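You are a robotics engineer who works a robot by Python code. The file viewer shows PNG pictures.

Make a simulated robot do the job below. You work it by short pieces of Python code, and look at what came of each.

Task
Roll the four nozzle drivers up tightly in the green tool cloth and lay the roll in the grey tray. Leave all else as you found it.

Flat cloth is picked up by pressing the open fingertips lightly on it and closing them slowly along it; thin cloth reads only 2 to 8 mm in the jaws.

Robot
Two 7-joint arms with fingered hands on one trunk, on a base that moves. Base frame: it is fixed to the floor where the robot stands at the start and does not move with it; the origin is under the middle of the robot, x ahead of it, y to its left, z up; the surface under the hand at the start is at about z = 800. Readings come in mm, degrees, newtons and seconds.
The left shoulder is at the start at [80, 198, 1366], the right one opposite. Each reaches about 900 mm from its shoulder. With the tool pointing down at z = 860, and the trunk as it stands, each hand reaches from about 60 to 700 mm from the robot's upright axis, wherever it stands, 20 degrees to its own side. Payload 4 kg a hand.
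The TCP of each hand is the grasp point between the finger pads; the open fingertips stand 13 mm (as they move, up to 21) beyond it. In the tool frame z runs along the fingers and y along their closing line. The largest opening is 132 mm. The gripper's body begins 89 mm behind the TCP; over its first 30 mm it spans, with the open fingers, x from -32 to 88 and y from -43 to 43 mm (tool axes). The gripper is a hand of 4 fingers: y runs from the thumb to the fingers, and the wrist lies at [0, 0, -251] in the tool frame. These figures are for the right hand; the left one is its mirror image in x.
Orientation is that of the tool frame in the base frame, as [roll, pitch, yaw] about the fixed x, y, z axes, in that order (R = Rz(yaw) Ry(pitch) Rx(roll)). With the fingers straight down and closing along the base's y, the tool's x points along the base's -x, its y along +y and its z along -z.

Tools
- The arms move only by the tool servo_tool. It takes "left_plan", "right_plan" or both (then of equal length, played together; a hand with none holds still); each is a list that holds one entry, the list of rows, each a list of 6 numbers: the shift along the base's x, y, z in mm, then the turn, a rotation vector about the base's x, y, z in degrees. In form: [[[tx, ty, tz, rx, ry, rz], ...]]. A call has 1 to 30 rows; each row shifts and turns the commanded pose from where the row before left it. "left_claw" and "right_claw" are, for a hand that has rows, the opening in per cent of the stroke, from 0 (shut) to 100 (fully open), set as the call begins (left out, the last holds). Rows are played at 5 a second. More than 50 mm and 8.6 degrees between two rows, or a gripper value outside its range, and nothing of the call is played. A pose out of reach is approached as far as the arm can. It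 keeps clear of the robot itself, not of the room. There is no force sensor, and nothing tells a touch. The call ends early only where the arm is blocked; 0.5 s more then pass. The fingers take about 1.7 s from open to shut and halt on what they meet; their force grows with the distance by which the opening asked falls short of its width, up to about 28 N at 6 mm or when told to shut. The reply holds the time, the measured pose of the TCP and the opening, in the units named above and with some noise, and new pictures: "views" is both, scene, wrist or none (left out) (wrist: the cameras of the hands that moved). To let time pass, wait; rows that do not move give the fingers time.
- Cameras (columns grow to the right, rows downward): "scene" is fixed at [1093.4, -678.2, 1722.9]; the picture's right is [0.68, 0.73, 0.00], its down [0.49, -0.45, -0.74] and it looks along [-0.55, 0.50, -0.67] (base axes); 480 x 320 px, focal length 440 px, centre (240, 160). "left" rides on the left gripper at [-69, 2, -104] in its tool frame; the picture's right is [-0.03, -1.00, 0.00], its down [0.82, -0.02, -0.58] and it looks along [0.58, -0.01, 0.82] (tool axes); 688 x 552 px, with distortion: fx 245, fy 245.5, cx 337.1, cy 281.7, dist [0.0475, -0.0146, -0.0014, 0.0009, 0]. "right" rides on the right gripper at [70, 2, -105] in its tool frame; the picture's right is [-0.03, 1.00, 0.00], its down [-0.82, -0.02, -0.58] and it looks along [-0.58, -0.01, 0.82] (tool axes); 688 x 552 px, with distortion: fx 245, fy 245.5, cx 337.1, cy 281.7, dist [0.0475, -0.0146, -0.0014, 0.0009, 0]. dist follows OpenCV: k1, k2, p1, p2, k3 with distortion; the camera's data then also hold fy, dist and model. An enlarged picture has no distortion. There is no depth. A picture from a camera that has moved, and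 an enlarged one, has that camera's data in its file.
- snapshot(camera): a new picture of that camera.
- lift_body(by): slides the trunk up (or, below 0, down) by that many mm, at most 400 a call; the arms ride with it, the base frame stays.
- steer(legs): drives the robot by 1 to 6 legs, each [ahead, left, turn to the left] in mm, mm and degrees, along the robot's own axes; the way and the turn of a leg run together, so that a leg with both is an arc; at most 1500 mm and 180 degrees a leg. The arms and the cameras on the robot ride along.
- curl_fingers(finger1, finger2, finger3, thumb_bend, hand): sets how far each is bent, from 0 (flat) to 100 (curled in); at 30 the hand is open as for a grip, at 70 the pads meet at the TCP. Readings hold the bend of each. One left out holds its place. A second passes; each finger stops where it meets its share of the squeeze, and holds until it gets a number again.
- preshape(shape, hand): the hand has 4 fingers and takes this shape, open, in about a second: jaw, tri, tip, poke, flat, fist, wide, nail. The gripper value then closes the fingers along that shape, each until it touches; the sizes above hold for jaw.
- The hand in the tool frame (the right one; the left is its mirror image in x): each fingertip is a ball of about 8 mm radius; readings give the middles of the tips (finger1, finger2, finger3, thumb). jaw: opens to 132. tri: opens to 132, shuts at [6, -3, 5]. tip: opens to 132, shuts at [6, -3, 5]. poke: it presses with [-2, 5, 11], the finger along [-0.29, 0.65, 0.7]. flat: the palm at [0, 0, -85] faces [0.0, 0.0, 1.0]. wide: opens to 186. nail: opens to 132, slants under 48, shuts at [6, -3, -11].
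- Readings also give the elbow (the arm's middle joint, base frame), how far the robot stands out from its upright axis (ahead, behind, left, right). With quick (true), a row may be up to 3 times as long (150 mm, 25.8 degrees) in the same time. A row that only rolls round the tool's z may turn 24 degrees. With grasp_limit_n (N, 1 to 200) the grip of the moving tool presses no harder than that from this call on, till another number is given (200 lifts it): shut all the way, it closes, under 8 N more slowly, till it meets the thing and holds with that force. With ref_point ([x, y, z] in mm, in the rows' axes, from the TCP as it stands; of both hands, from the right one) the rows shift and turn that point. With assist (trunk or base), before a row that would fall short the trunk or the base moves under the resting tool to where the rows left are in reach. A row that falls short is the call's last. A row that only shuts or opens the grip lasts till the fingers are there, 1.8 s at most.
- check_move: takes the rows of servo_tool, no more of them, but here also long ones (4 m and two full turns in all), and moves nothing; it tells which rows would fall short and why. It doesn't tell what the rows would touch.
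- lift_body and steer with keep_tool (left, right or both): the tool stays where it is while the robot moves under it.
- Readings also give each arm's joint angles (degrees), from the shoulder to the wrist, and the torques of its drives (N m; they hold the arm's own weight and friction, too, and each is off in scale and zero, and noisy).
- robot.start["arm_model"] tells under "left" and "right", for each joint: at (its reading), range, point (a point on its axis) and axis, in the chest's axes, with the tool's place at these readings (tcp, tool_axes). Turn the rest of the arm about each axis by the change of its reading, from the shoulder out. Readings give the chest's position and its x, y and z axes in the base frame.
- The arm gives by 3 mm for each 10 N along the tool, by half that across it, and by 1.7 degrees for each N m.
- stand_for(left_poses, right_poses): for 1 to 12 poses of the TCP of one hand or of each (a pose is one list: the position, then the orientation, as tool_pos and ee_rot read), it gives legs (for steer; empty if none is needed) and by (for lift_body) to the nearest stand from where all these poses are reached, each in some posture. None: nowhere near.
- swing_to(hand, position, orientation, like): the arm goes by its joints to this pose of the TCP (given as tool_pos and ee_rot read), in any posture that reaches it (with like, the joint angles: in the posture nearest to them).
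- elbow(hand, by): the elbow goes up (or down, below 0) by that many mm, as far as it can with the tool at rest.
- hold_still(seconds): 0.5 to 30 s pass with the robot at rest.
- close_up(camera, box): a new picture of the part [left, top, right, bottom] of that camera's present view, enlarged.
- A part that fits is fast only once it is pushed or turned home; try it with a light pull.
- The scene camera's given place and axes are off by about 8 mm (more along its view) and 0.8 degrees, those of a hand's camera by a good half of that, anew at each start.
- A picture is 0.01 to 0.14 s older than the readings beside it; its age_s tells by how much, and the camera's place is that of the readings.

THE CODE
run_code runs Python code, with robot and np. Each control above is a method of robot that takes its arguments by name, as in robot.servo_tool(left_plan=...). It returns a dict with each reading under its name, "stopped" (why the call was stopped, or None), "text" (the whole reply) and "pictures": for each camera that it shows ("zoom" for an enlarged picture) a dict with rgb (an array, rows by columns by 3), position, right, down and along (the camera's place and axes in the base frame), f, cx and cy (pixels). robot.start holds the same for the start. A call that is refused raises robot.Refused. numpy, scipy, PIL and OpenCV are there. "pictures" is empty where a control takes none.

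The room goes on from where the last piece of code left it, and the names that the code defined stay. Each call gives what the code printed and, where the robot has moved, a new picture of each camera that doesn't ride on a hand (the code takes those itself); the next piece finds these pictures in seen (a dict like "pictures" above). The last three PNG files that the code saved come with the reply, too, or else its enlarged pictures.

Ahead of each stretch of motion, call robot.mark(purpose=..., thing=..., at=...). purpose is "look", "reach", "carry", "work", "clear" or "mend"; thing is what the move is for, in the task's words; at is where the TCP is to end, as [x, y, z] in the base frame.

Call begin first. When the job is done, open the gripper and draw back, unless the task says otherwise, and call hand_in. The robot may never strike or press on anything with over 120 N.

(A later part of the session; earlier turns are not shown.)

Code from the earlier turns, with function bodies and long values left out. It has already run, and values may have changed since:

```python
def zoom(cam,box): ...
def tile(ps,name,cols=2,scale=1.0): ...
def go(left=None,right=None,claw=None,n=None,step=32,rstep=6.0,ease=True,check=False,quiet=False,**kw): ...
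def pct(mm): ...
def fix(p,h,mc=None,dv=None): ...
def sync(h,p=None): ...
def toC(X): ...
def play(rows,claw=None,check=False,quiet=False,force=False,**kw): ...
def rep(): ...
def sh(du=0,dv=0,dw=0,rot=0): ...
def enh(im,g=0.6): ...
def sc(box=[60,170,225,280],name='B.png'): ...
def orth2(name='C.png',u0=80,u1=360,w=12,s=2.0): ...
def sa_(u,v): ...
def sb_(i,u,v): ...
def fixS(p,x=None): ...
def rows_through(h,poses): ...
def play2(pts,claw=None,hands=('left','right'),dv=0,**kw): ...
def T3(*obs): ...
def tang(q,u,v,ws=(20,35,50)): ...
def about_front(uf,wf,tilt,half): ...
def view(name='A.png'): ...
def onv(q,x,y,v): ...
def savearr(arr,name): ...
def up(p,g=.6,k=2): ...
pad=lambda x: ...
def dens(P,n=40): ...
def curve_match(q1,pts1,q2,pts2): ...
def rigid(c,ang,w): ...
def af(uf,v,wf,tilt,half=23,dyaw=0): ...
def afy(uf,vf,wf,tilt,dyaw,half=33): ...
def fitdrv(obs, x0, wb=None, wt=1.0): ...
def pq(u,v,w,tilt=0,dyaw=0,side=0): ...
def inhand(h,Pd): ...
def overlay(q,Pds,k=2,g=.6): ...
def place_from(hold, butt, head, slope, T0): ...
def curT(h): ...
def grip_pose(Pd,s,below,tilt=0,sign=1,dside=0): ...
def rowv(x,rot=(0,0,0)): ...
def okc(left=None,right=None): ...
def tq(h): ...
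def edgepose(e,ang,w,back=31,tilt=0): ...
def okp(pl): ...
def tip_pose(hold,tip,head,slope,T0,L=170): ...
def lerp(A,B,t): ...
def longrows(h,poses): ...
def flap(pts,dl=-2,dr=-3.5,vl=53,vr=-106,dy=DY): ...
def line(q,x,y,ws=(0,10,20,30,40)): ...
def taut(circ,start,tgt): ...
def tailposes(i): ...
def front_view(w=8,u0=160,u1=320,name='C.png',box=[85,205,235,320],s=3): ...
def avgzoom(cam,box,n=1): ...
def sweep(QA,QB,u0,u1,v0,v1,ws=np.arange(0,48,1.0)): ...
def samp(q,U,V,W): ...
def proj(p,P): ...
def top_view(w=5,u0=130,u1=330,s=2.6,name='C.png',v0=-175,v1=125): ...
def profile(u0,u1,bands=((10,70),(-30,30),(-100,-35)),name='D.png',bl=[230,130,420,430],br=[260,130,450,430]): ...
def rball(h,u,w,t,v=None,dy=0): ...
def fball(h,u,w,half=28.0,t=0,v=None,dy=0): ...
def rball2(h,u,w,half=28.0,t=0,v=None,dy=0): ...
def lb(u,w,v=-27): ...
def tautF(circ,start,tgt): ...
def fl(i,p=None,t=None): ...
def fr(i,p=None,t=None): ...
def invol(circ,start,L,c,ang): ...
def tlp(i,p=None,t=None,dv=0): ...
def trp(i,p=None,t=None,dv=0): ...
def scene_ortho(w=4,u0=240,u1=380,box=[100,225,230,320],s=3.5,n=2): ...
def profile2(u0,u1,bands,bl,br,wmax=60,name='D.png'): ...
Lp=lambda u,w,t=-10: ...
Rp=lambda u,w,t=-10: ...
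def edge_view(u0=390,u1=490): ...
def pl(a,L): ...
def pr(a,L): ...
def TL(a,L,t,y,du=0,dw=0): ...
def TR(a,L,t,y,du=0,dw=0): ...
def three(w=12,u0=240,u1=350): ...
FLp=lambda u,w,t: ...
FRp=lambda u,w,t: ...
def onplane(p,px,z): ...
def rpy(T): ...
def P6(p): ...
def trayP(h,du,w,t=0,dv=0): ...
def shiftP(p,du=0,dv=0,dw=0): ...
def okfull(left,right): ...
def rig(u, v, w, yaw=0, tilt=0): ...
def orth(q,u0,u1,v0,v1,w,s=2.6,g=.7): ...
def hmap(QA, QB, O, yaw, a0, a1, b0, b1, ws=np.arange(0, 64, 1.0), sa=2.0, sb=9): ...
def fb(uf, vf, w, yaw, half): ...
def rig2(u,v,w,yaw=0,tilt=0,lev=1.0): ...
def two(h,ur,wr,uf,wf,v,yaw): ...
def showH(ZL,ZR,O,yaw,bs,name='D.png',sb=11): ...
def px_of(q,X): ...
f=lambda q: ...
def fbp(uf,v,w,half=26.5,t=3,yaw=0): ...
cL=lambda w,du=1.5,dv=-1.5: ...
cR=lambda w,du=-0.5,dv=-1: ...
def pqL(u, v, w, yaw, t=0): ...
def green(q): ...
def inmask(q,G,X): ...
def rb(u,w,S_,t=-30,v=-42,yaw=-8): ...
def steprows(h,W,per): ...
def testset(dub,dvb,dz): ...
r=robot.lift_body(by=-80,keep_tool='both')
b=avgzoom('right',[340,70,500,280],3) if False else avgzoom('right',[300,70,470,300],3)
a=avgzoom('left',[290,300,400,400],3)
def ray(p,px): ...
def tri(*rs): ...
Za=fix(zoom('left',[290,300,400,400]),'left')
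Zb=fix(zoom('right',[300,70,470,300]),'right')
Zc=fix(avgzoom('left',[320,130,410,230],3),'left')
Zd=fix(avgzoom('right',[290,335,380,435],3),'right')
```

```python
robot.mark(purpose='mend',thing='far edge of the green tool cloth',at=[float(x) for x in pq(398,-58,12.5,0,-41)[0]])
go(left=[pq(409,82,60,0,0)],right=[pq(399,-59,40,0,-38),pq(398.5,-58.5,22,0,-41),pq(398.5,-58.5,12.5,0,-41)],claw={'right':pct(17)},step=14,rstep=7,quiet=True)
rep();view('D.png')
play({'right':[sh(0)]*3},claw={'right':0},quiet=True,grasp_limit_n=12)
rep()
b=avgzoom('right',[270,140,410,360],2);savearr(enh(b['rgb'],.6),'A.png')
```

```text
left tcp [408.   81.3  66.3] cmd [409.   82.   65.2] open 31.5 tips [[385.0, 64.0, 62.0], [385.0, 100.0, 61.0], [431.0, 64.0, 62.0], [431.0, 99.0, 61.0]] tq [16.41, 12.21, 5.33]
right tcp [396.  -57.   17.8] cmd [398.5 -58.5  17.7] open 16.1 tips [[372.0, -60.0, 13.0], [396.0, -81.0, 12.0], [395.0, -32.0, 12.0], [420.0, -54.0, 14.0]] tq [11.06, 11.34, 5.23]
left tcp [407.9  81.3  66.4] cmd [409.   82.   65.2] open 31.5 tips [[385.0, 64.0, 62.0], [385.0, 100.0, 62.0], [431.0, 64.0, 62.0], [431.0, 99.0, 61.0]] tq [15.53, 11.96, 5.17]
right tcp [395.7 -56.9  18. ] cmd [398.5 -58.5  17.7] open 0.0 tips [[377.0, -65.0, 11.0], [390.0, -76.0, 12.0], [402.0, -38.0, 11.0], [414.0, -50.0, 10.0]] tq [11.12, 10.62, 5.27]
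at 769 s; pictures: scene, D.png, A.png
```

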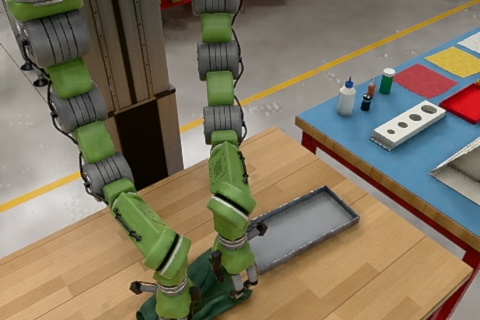

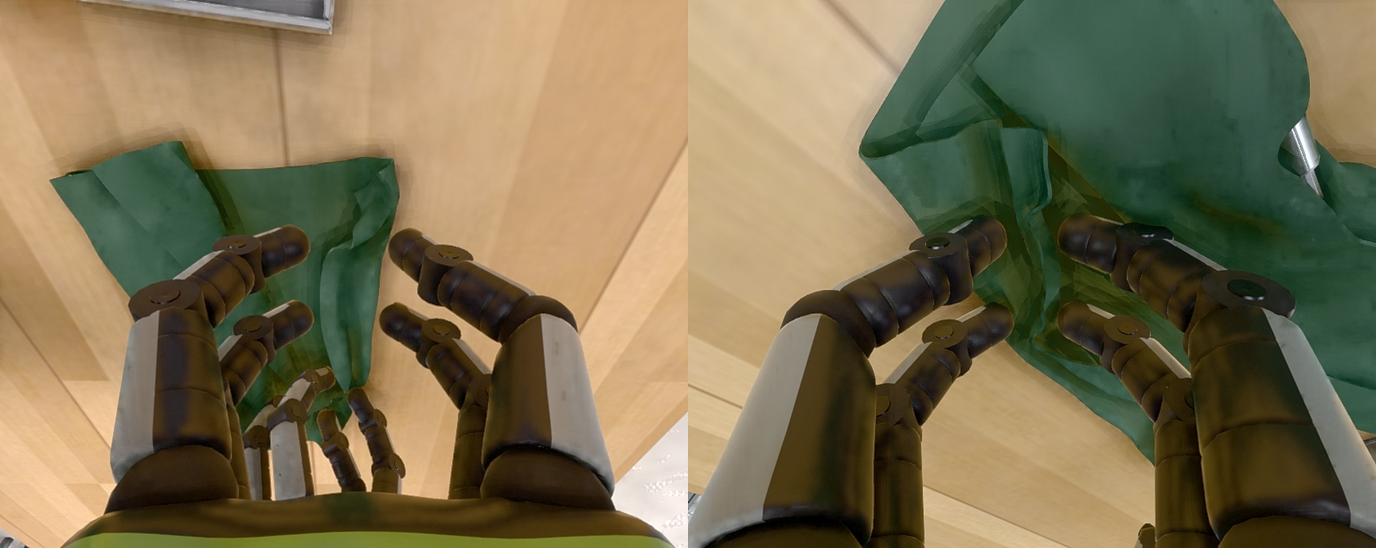

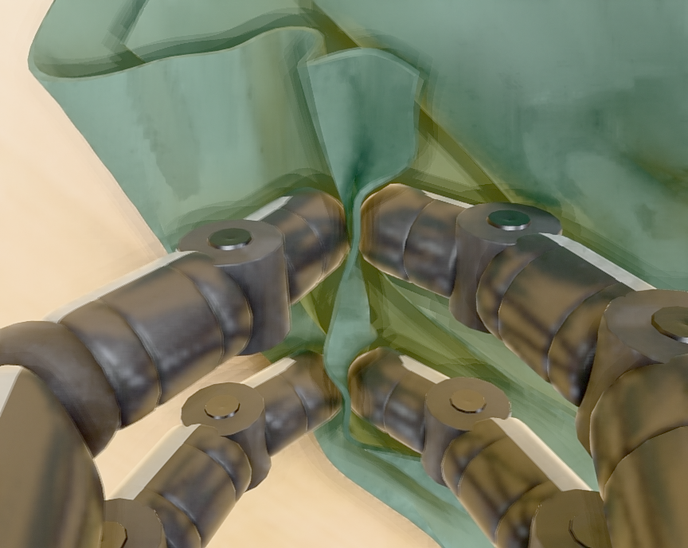

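```python
go(right=[pq(406,-60,30,0,-33),pq(428,-65,34,0,-15),pq(450,-68,22,0,0)],step=13,rstep=7,quiet=True)
rep();view()
Lf,Rf=top_view(w=4,u0=330,u1=490,s=3,v0=-145,v1=155)
```

```text
left tcp [408.1  81.2  66.2] cmd [409.   82.   65.2] open 31.5 tips [[385.0, 64.0, 62.0], [385.0, 100.0, 61.0], [431.0, 63.0, 61.0], [431.0, 99.0, 61.0]] tq [15.22, 12.77, 5.88]
right tcp [448.3 -67.3  27.1] cmd [450.  -68.   27.2] open 0.0 tips [[439.0, -85.0, 20.0], [441.0, -49.0, 20.0], [455.0, -86.0, 21.0], [456.0, -49.0, 20.0]] tq [13.93, 11.67, 5.12]
at 774 s; pictures: scene, A.png, C.png
```

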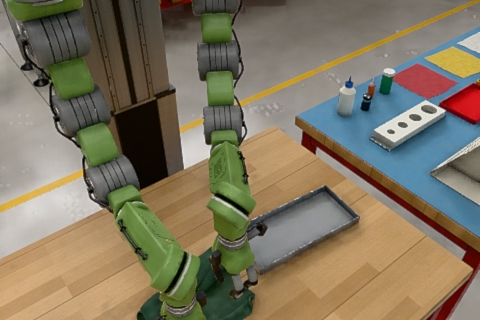

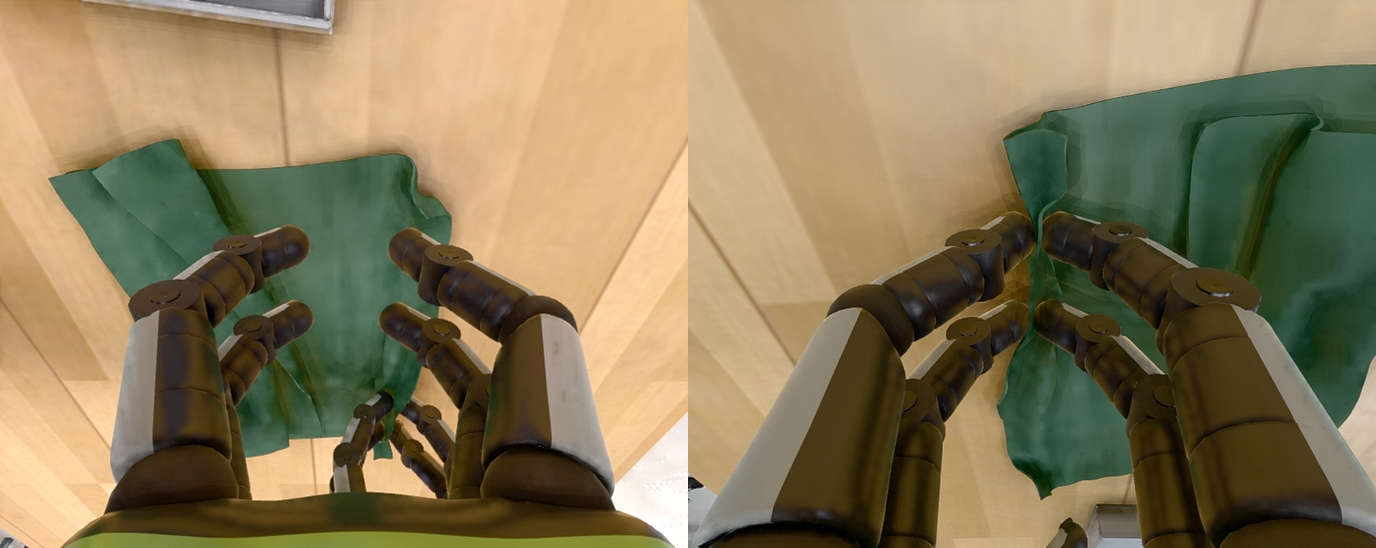

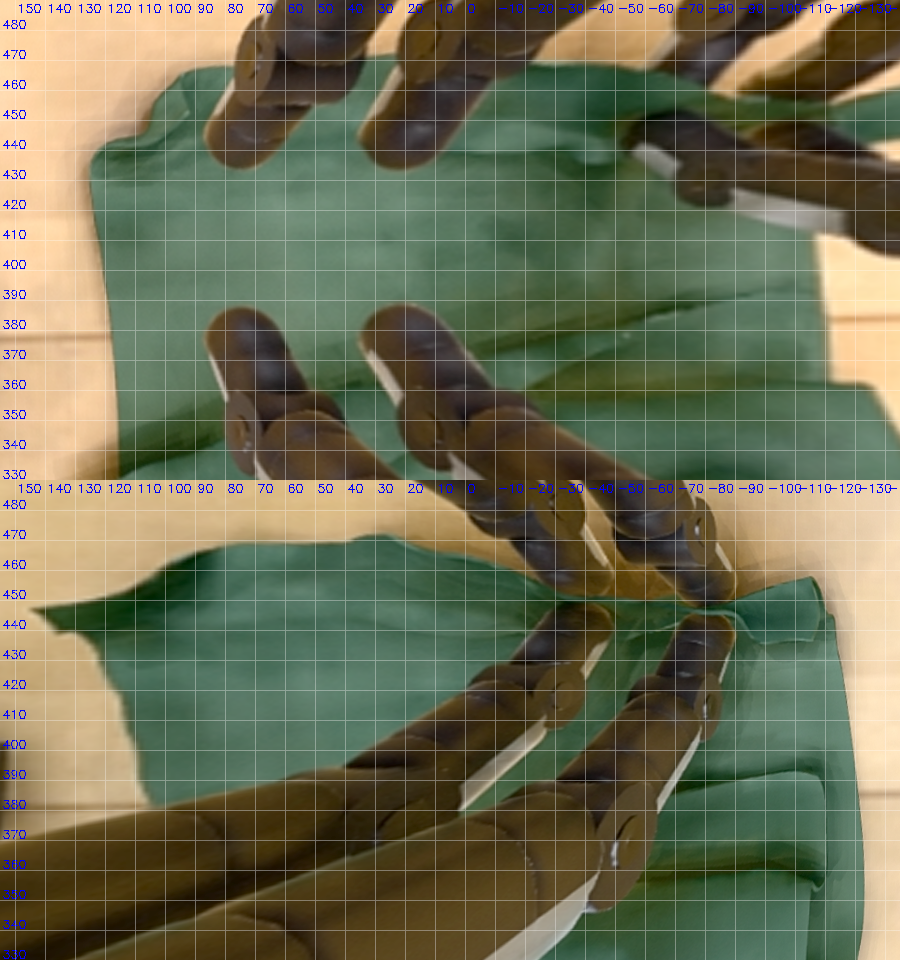

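```python
go(left=[pq(432,96,36,-3,0),pq(444,100,15,-6,0)],right=[pq(455,-68,15,0,0),pq(458,-68,12.5,0,0)],step=14,quiet=True)
go(left=[pq(470,102,14.5,-8,0),pq(500,104,14.5,-10,0),pq(496,100,40,-8,0),pq(440,85,75,0,0)],right=[pq(468,-68,12.5,-3,0),pq(486,-68,13.5,-6,0),pq(484,-66,40,-5,0),pq(430,-60,75,0,0)],claw={'left':pct(31),'right':pct(14)},step=18,quiet=True)
go(left=[pq(335,70,80,0,0)],right=[pq(335,-60,80,0,0)],claw={'left':pct(60),'right':pct(60)},step=26,quiet=True)
rep();view();sc([105,205,255,320])
Lf,Rf=top_view(w=15,u0=250,u1=490,s=2.8,v0=-145,v1=155)
```

```text
left tcp [334.1  71.4  87.3] cmd [335.   70.   85.2] open 59.9 tips [[296.0, 53.0, 82.0], [296.0, 89.0, 82.0], [371.0, 54.0, 83.0], [372.0, 90.0, 82.0]] tq [13.19, 11.57, 5.63]
right tcp [334.6 -59.9  86.2] cmd [335.  -60.   85.2] open 59.4 tips [[297.0, -78.0, 80.0], [297.0, -41.0, 81.0], [372.0, -78.0, 82.0], [372.0, -43.0, 81.0]] tq [8.79, 11.22, 4.82]
at 780 s; pictures: scene, A.png, B.png, C.png
```

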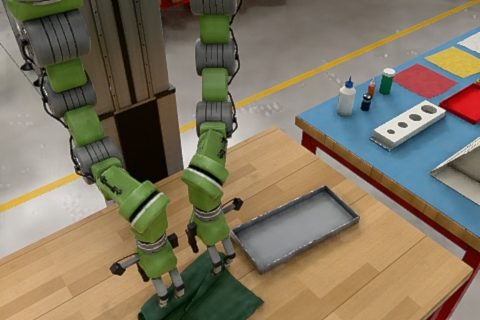

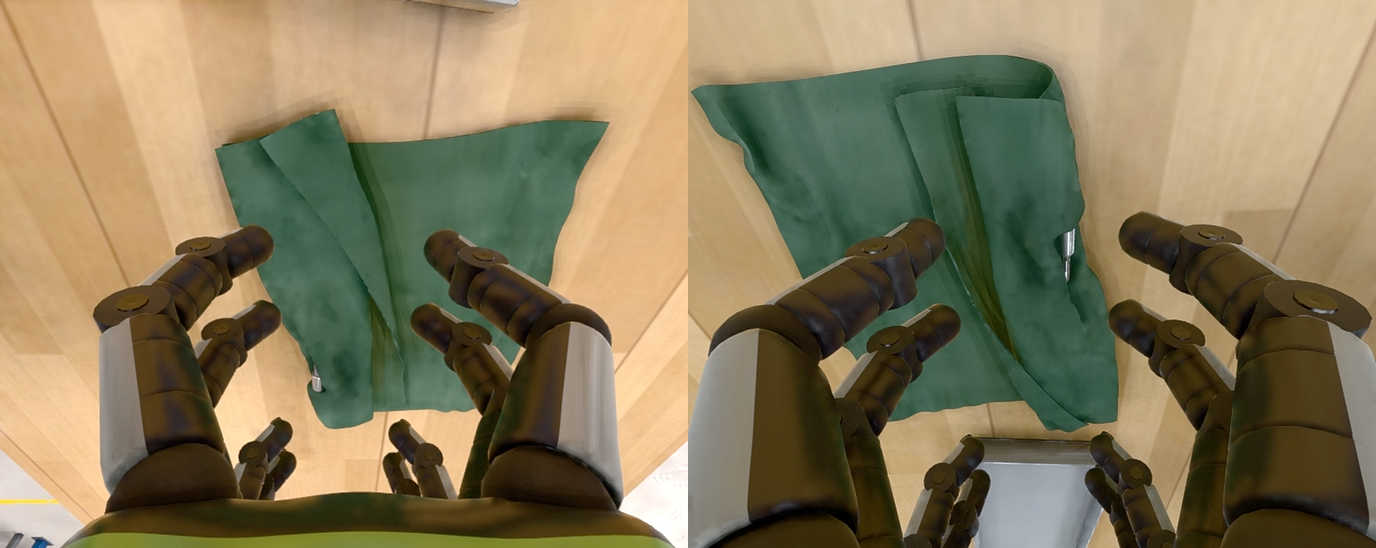

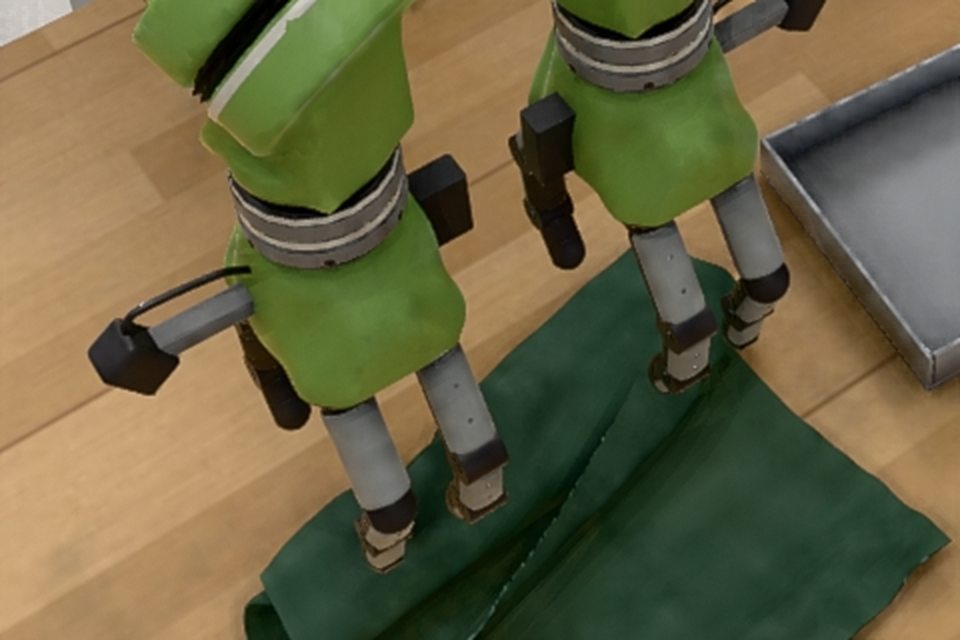

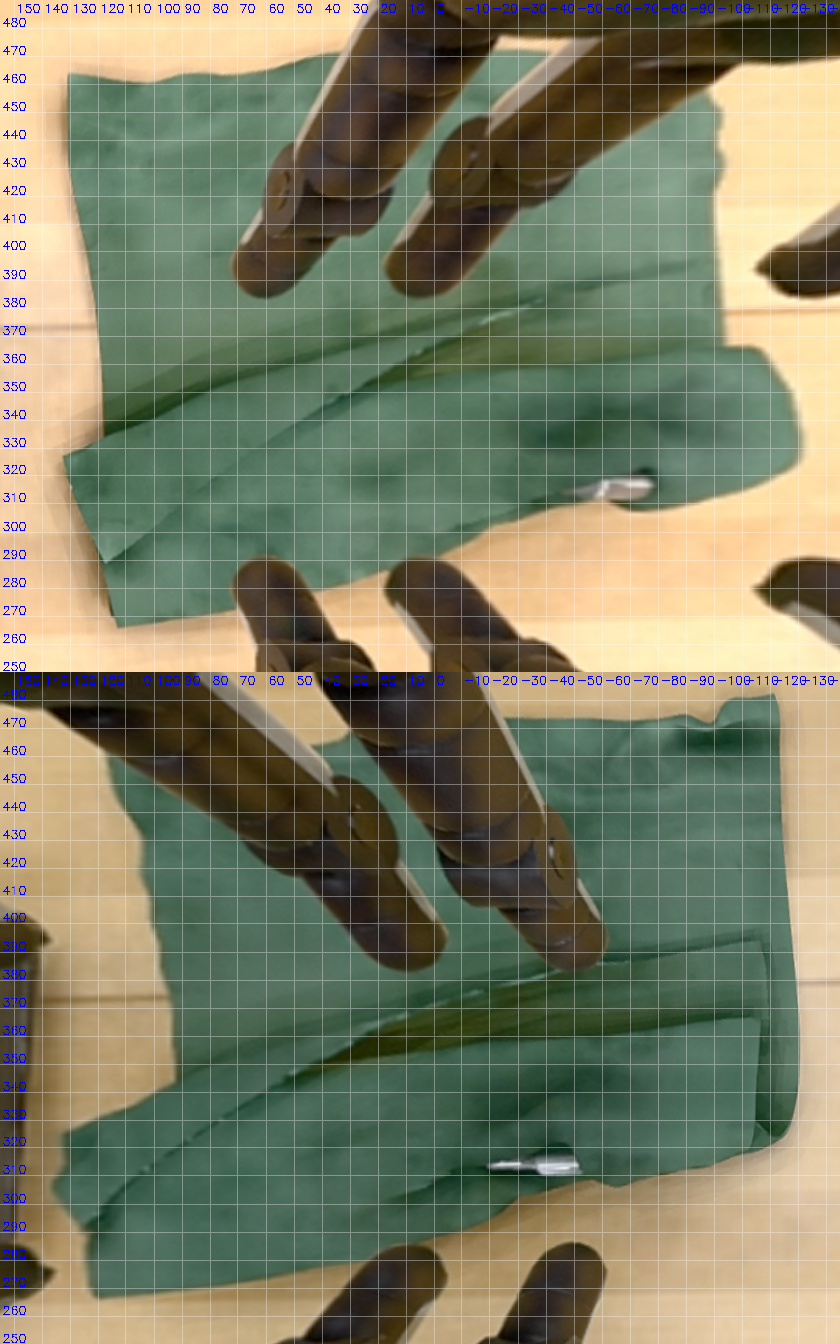

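```python
tgt=pq(378,-24,19,20,20)
robot.mark(purpose='mend',thing='inner flap of the green tool cloth',at=[float(x) for x in tgt[0]])
go(left=[pq(325,105,85,0,5)],right=[pq(372,-30,58,12,15),pq(381,-23,34,20,20)],claw={'right':pct(15),'left':pct(36)},step=16,rstep=7,quiet=True)
rep()
a=avgzoom('left',[270,250,450,440],2);b=avgzoom('right',[260,130,430,370],2);tile([enh(a['rgb'],.6),enh(b['rgb'],.6)],'A.png')
```

```text
left tcp [322.3 105.4  92.5] cmd [325.  105.   90.2] open 35.2 tips [[295.0, 121.0, 87.0], [297.0, 86.0, 87.0], [351.0, 90.0, 88.0], [347.0, 125.0, 87.0]] tq [12.22, 11.34, 5.03]
right tcp [382.5 -20.7  37.7] cmd [382.7 -22.4  38.9] open 15.3 tips [[361.0, -9.0, 38.0], [374.0, -43.0, 38.0], [389.0, 1.0, 28.0], [401.0, -34.0, 28.0]] tq [14.01, 12.61, 5.39]
at 783 s; pictures: scene, A.png
```

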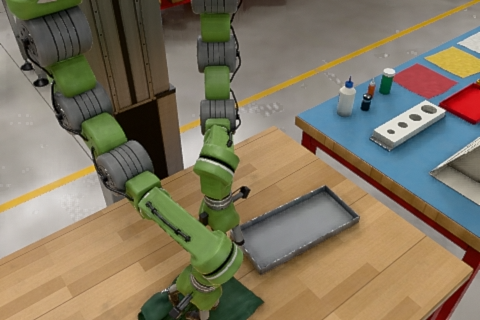

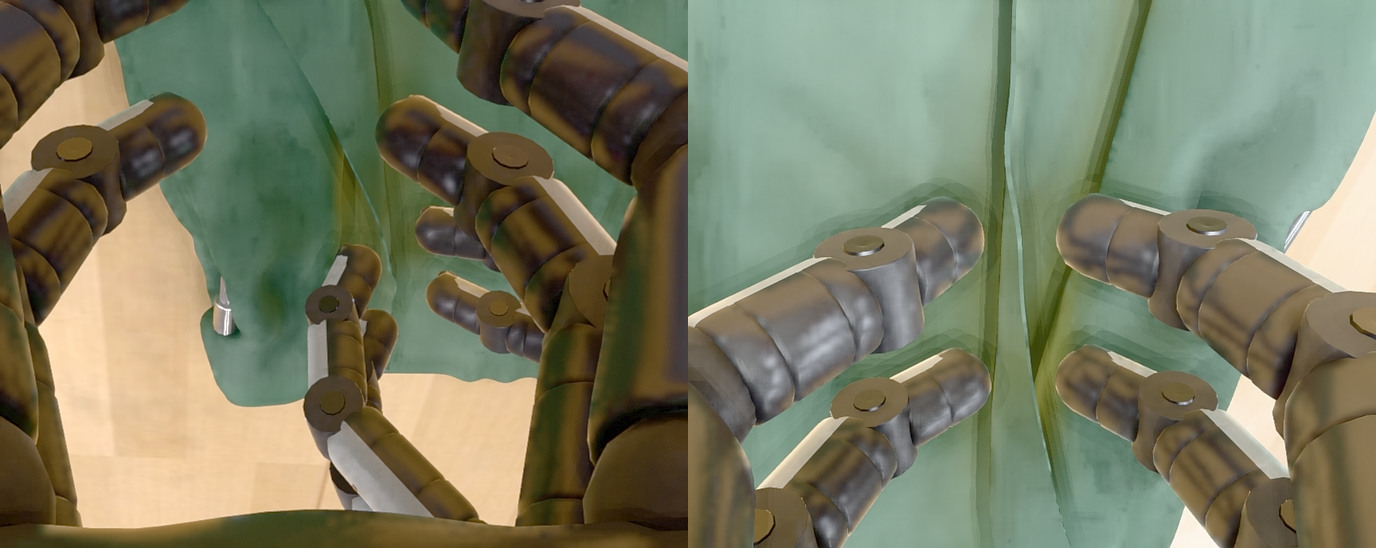

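```python
import inspect
rep()
a,b=view('A.png')
z=sc()
Lf,Rf=top_view(8,230,490,2.6,'C.png',-145,155)
print(tgt[0], toC(tgt[0]))
```

```text
left tcp [322.3 105.4  92.5] cmd [325.  105.   90.2] open 35.2 tips [[295.0, 121.0, 87.0], [297.0, 86.0, 87.0], [351.0, 90.0, 88.0], [347.0, 125.0, 87.0]] tq [12.22, 11.34, 5.03]
right tcp [382.5 -20.7  37.7] cmd [382.7 -22.4  38.9] open 15.3 tips [[361.0, -9.0, 38.0], [374.0, -43.0, 38.0], [389.0, 1.0, 28.0], [401.0, -34.0, 28.0]] tq [14.01, 12.61, 5.39]
[ 627.14626888 -407.95002536  824.08640163] [379.67124779 -23.39171555  23.88640163]
at 783 s; pictures: A.png, B.png, C.png
```

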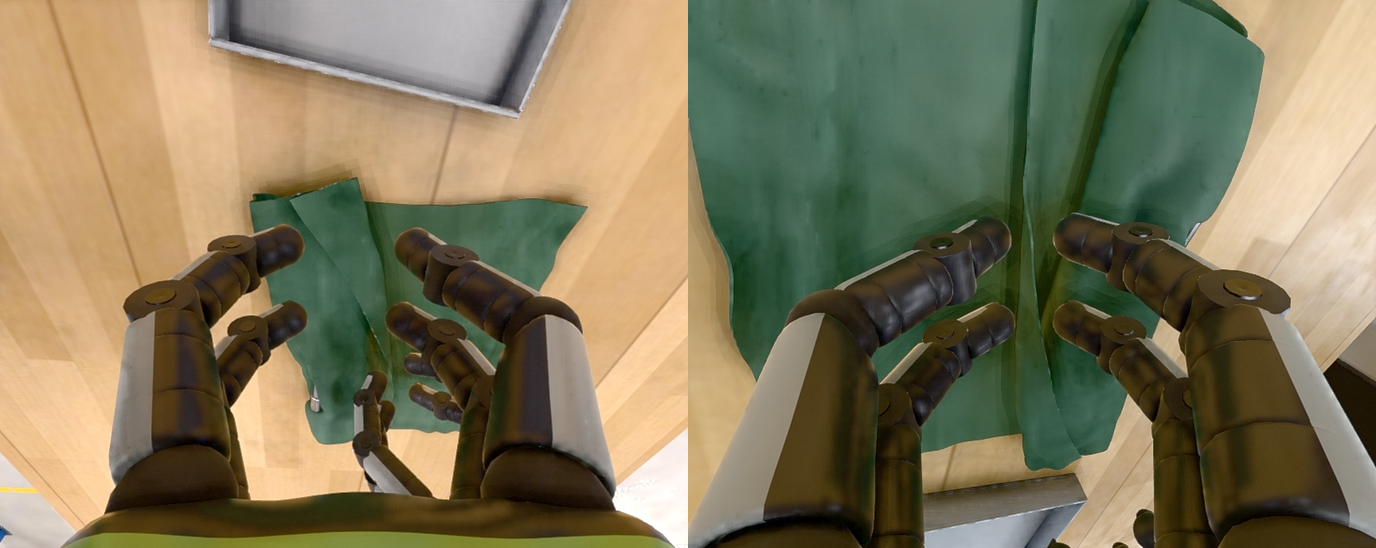

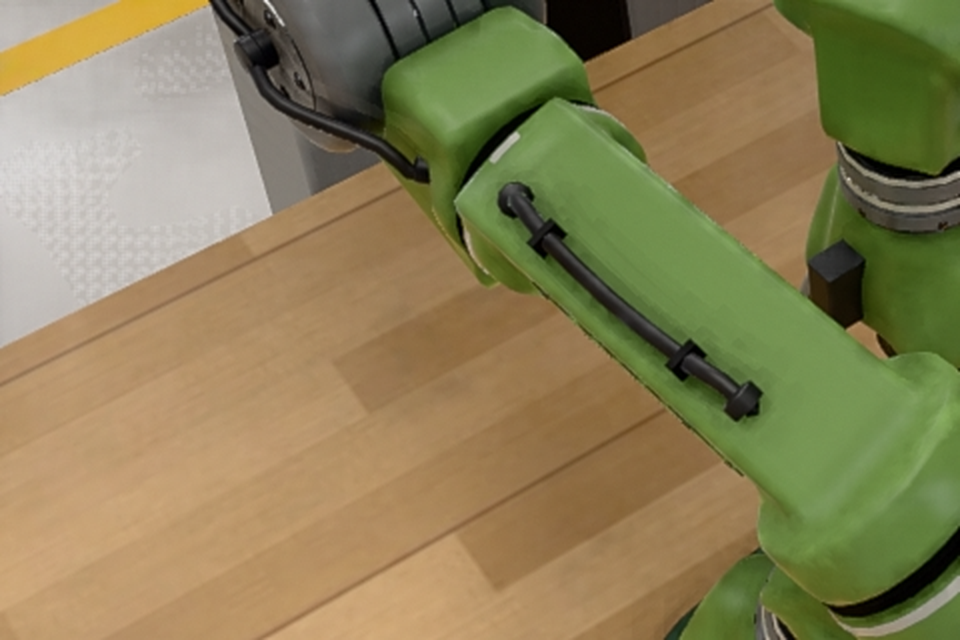

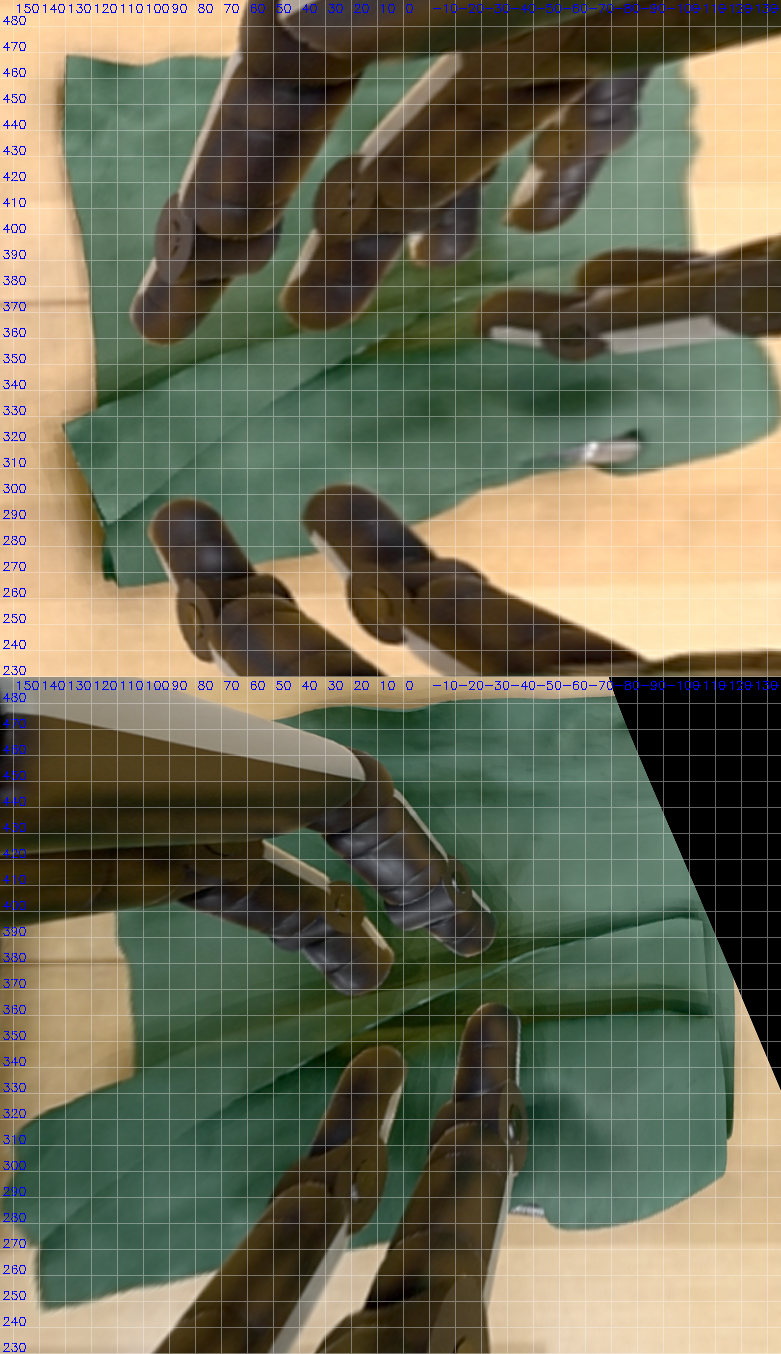

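```python
robot.mark(purpose='mend',thing='green tool cloth, inner flap edge',at=[float(x) for x in tgt[0]])
r=go(right=[tgt],n=3,quiet=True)
a,b=view('A.png')
rep()
```

```text
left tcp [322.4 105.2  92.5] cmd [325.  105.   90.2] open 35.2 tips [[295.0, 121.0, 87.0], [297.0, 86.0, 87.0], [351.0, 90.0, 88.0], [347.0, 125.0, 87.0]] tq [11.73, 11.21, 5.57]
right tcp [378.3 -21.8  24. ] cmd [379.7 -23.4  23.9] open 15.3 tips [[357.0, -10.0, 25.0], [370.0, -44.0, 24.0], [385.0, -0.0, 14.0], [396.0, -35.0, 14.0]] tq [13.92, 11.75, 5.37]
at 783 s; pictures: scene, A.png
```

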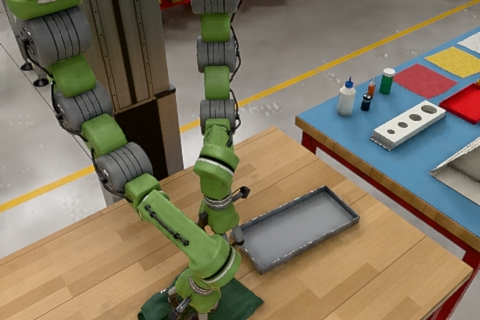

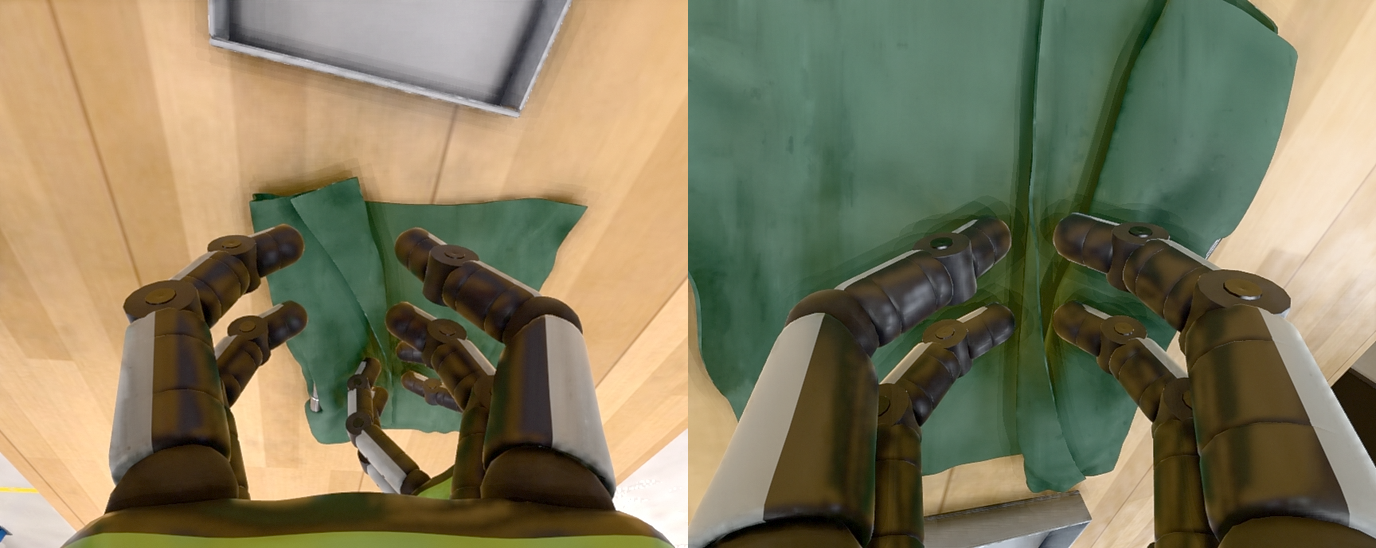

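```python
r=play({'right':[sh(0,0,-2)]+[sh()]*4},claw={'right':0},quiet=True,grasp_limit_n=13)
a,b=view('A.png')
rep()
```

```text
left tcp [322.5 105.2  92.5] cmd [325.  105.   90.2] open 35.2 tips [[295.0, 121.0, 87.0], [298.0, 86.0, 87.0], [351.0, 90.0, 88.0], [347.0, 125.0, 87.0]] tq [11.84, 11.73, 4.98]
right tcp [378.1 -21.8  21.2] cmd [379.7 -23.4  21.9] open 0.0 tips [[364.0, -8.0, 17.0], [374.0, -42.0, 18.0], [378.0, -3.0, 12.0], [387.0, -38.0, 13.0]] tq [14.11, 12.49, 4.55]
at 786 s; pictures: scene, A.png
```

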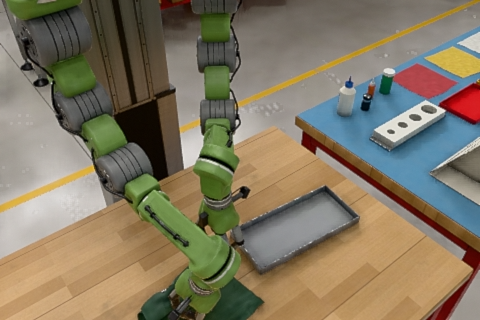

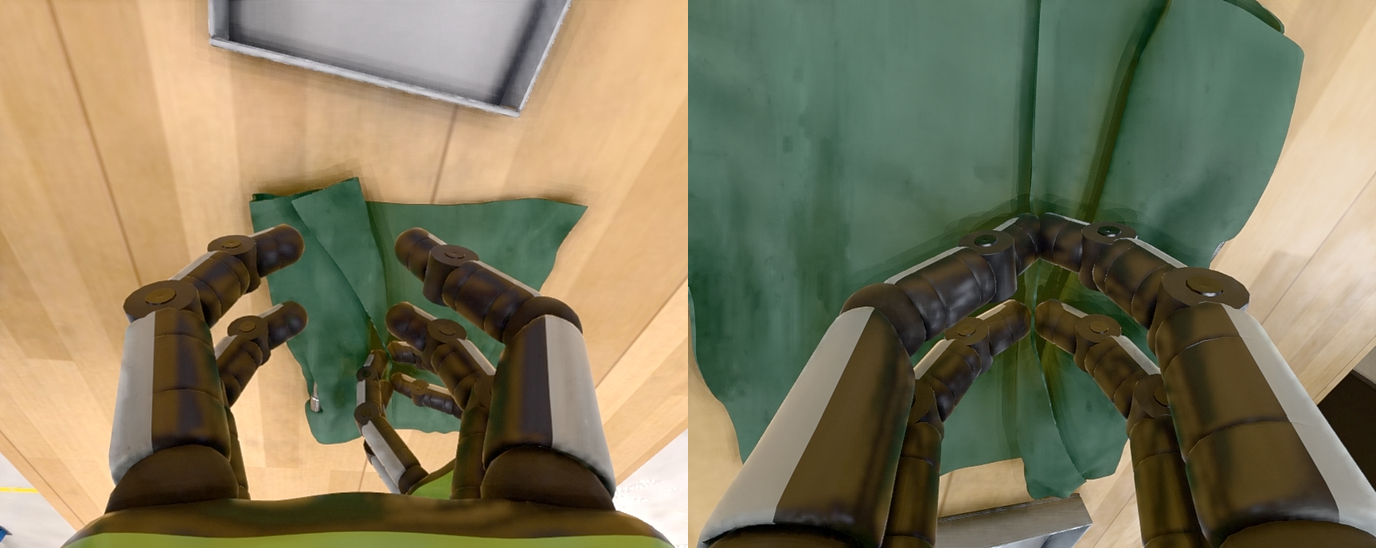

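```python
W=[pq(376,-23,45,15,17),pq(360,-25,72,8,14)]
robot.mark(purpose='mend',thing='green tool cloth, peel inner flap',at=[float(x) for x in W[-1][0]])
r=go(right=W,n=6,quiet=True)
a,b=view('A.png')
z=sc([120,250,280,320])
rep()
```

```text
left tcp [322.3 105.2  92.6] cmd [325.  105.   90.2] open 35.2 tips [[295.0, 121.0, 87.0], [297.0, 86.0, 87.0], [351.0, 90.0, 88.0], [347.0, 125.0, 87.0]] tq [12.1, 11.31, 5.29]
right tcp [359.6 -23.8  77.1] cmd [360.7 -24.8  77.1] open 0.0 tips [[349.0, -8.0, 72.0], [358.0, -43.0, 72.0], [362.0, -5.0, 71.0], [366.0, -42.0, 72.0]] tq [11.14, 12.62, 5.32]
at 788 s; pictures: scene, A.png, B.png
```

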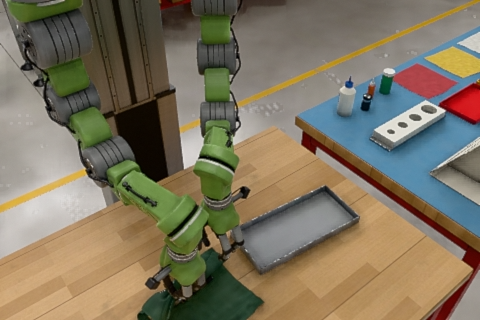

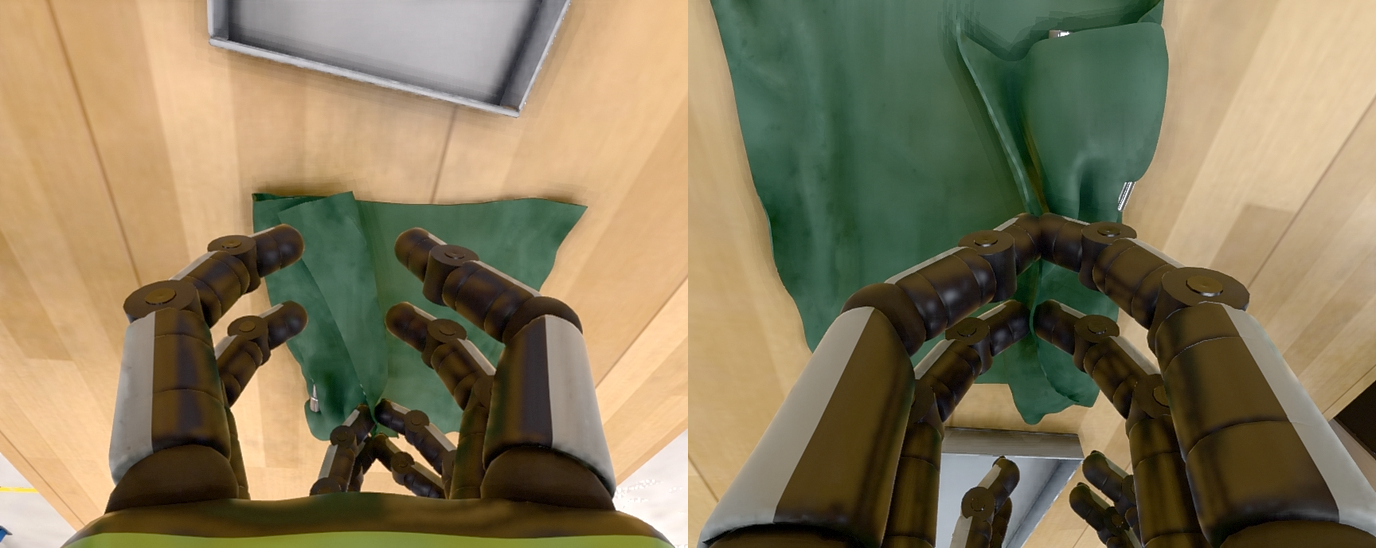

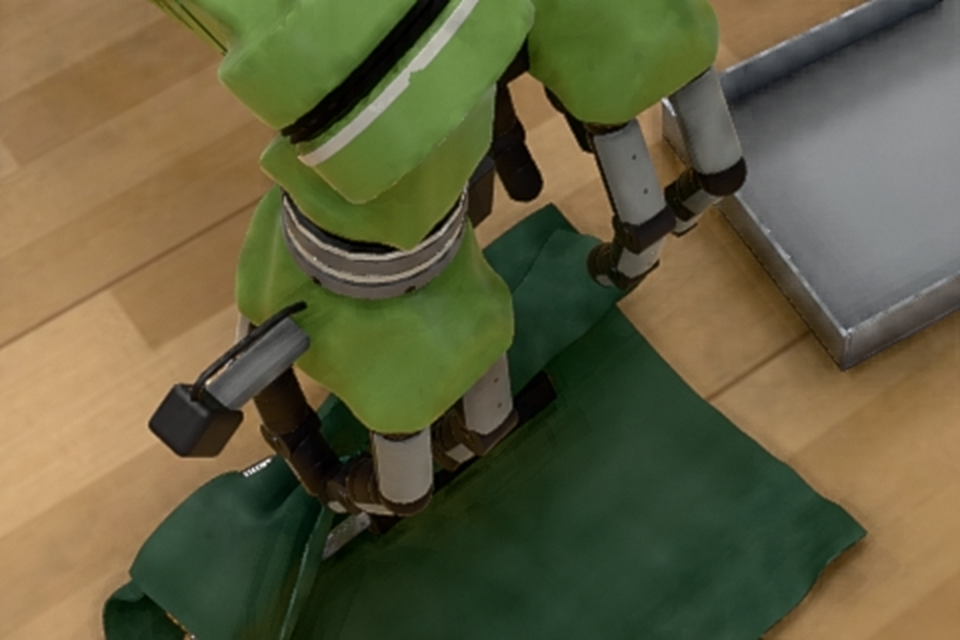

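```python
W=[pq(330,-25,95,0,12),pq(290,-27,100,-6,10)]
robot.mark(purpose='mend',thing='green tool cloth, peel inner flap',at=[float(x) for x in W[-1][0]])
r=go(right=W,left=[pq(325,125,105,0,5)],n=7,quiet=True)
a,b=view('A.png')
z=sc([110,250,270,320])
rep()
```

```text
left tcp [323.1 125.1 112.1] cmd [325.  125.  110.2] open 35.2 tips [[298.0, 106.0, 107.0], [295.0, 141.0, 107.0], [352.0, 109.0, 108.0], [348.0, 145.0, 107.0]] tq [11.78, 11.23, 5.09]
right tcp [287.  -27.4 104.7] cmd [289.5 -27.1 105.2] open 0.0 tips [[279.0, -11.0, 98.0], [285.0, -46.0, 98.0], [293.0, -46.0, 100.0], [292.0, -8.0, 100.0]] tq [4.45, 10.86, 5.25]
at 790 s; pictures: scene, A.png, B.png
```

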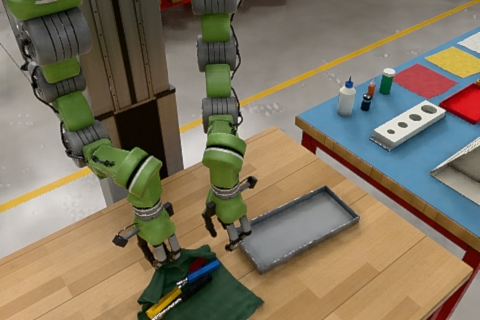

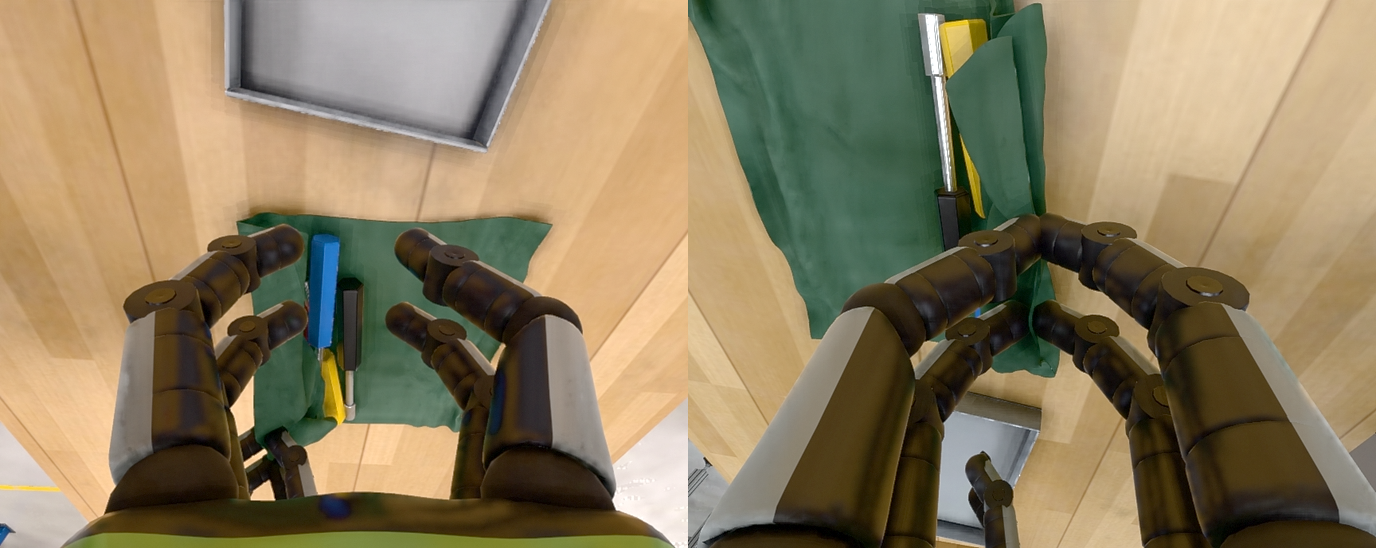

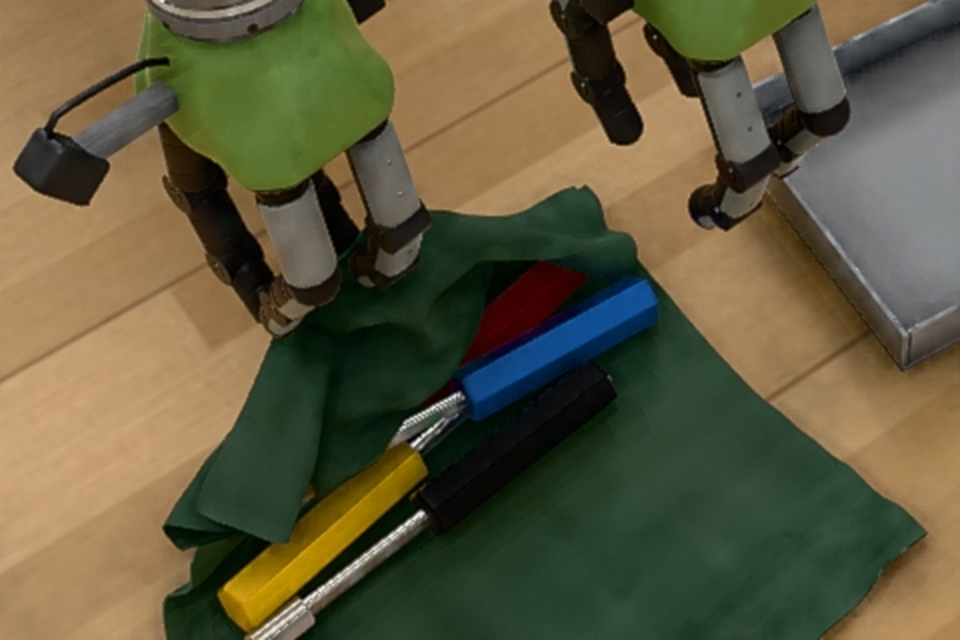

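```python
W=[pq(255,-31,88,-8,8),pq(222,-34,66,-8,6)]
robot.mark(purpose='mend',thing='green tool cloth, lay inner flap back',at=[float(x) for x in W[-1][0]])
r=go(right=W,n=6,quiet=True)
a,b=view('A.png')
z=sc([100,240,260,320])
rep()
```

```text
left tcp [323.2 125.  111.9] cmd [325.  125.  110.2] open 35.2 tips [[298.0, 105.0, 106.0], [296.0, 141.0, 107.0], [352.0, 109.0, 107.0], [348.0, 145.0, 107.0]] tq [11.67, 11.73, 5.24]
right tcp [221.  -33.4  70.9] cmd [221.3 -34.1  71.1] open 0.0 tips [[214.0, -16.0, 64.0], [218.0, -52.0, 64.0], [226.0, -52.0, 67.0], [228.0, -15.0, 67.0]] tq [1.5, 7.95, 5.33]
at 792 s; pictures: scene, A.png, B.png
```

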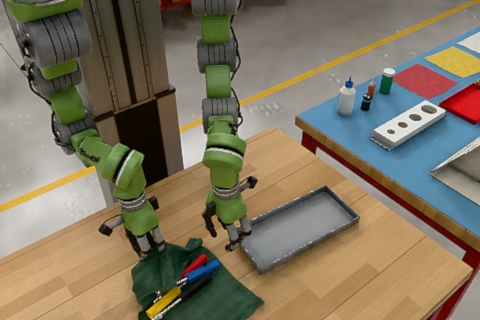

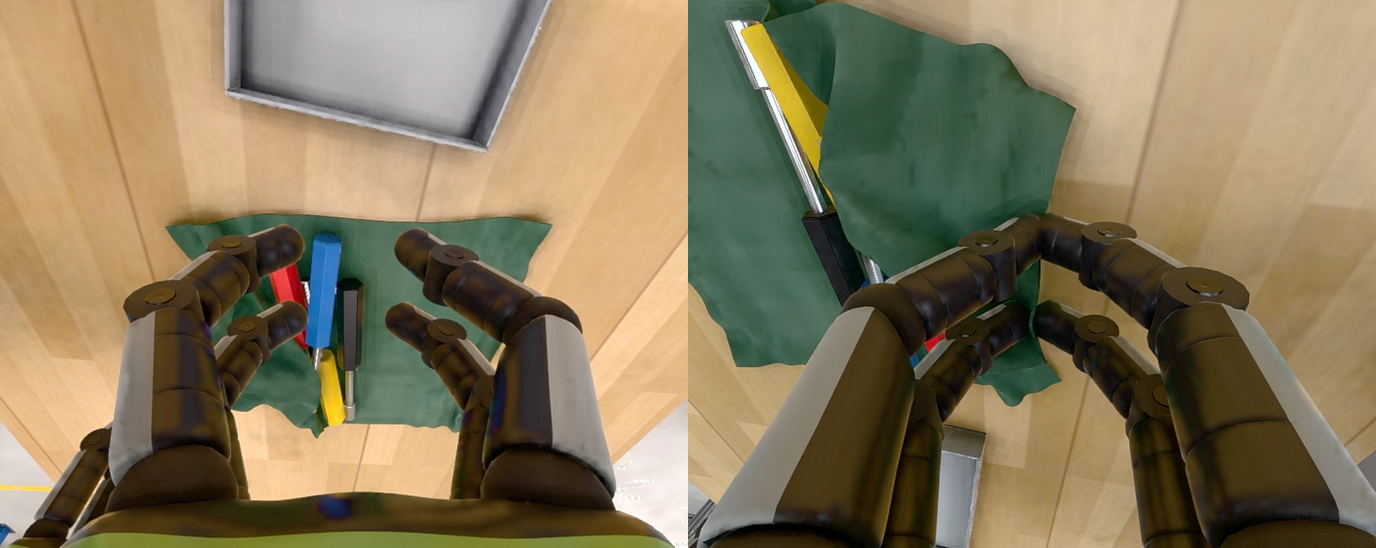

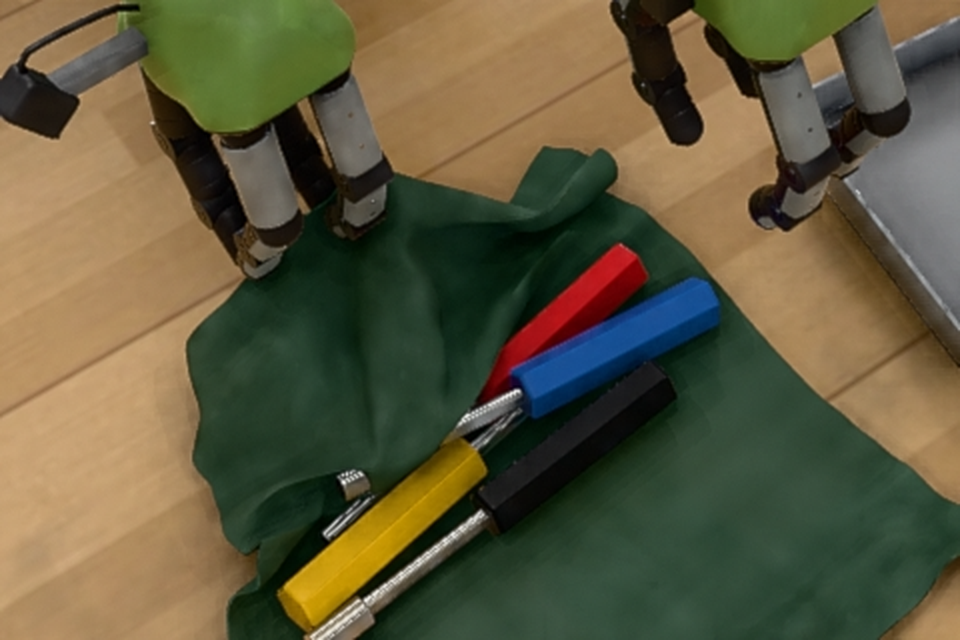

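```python
zs=avgzoom('scene',[135,262,215,320],3)
savearr(enh(zs['rgb'].clip(0,255),.7),'B.png')
zl=avgzoom('left',[270,215,380,395],2);zr=avgzoom('right',[160,50,400,350],2)
tile([enh(zl['rgb'].clip(0,255),.7).astype(np.uint8),enh(zr['rgb'].clip(0,255),.7).astype(np.uint8)],'A.png')
Lf,Rf=top_view(14,170,400,3.0,'C.png',-145,155)
print(zs['rgb'].shape,zl['rgb'].shape,zr['rgb'].shape)
```

```text
(320, 480, 3) (548, 688, 3) (548, 688, 3)
at 792 s; pictures: B.png, A.png, C.png
```

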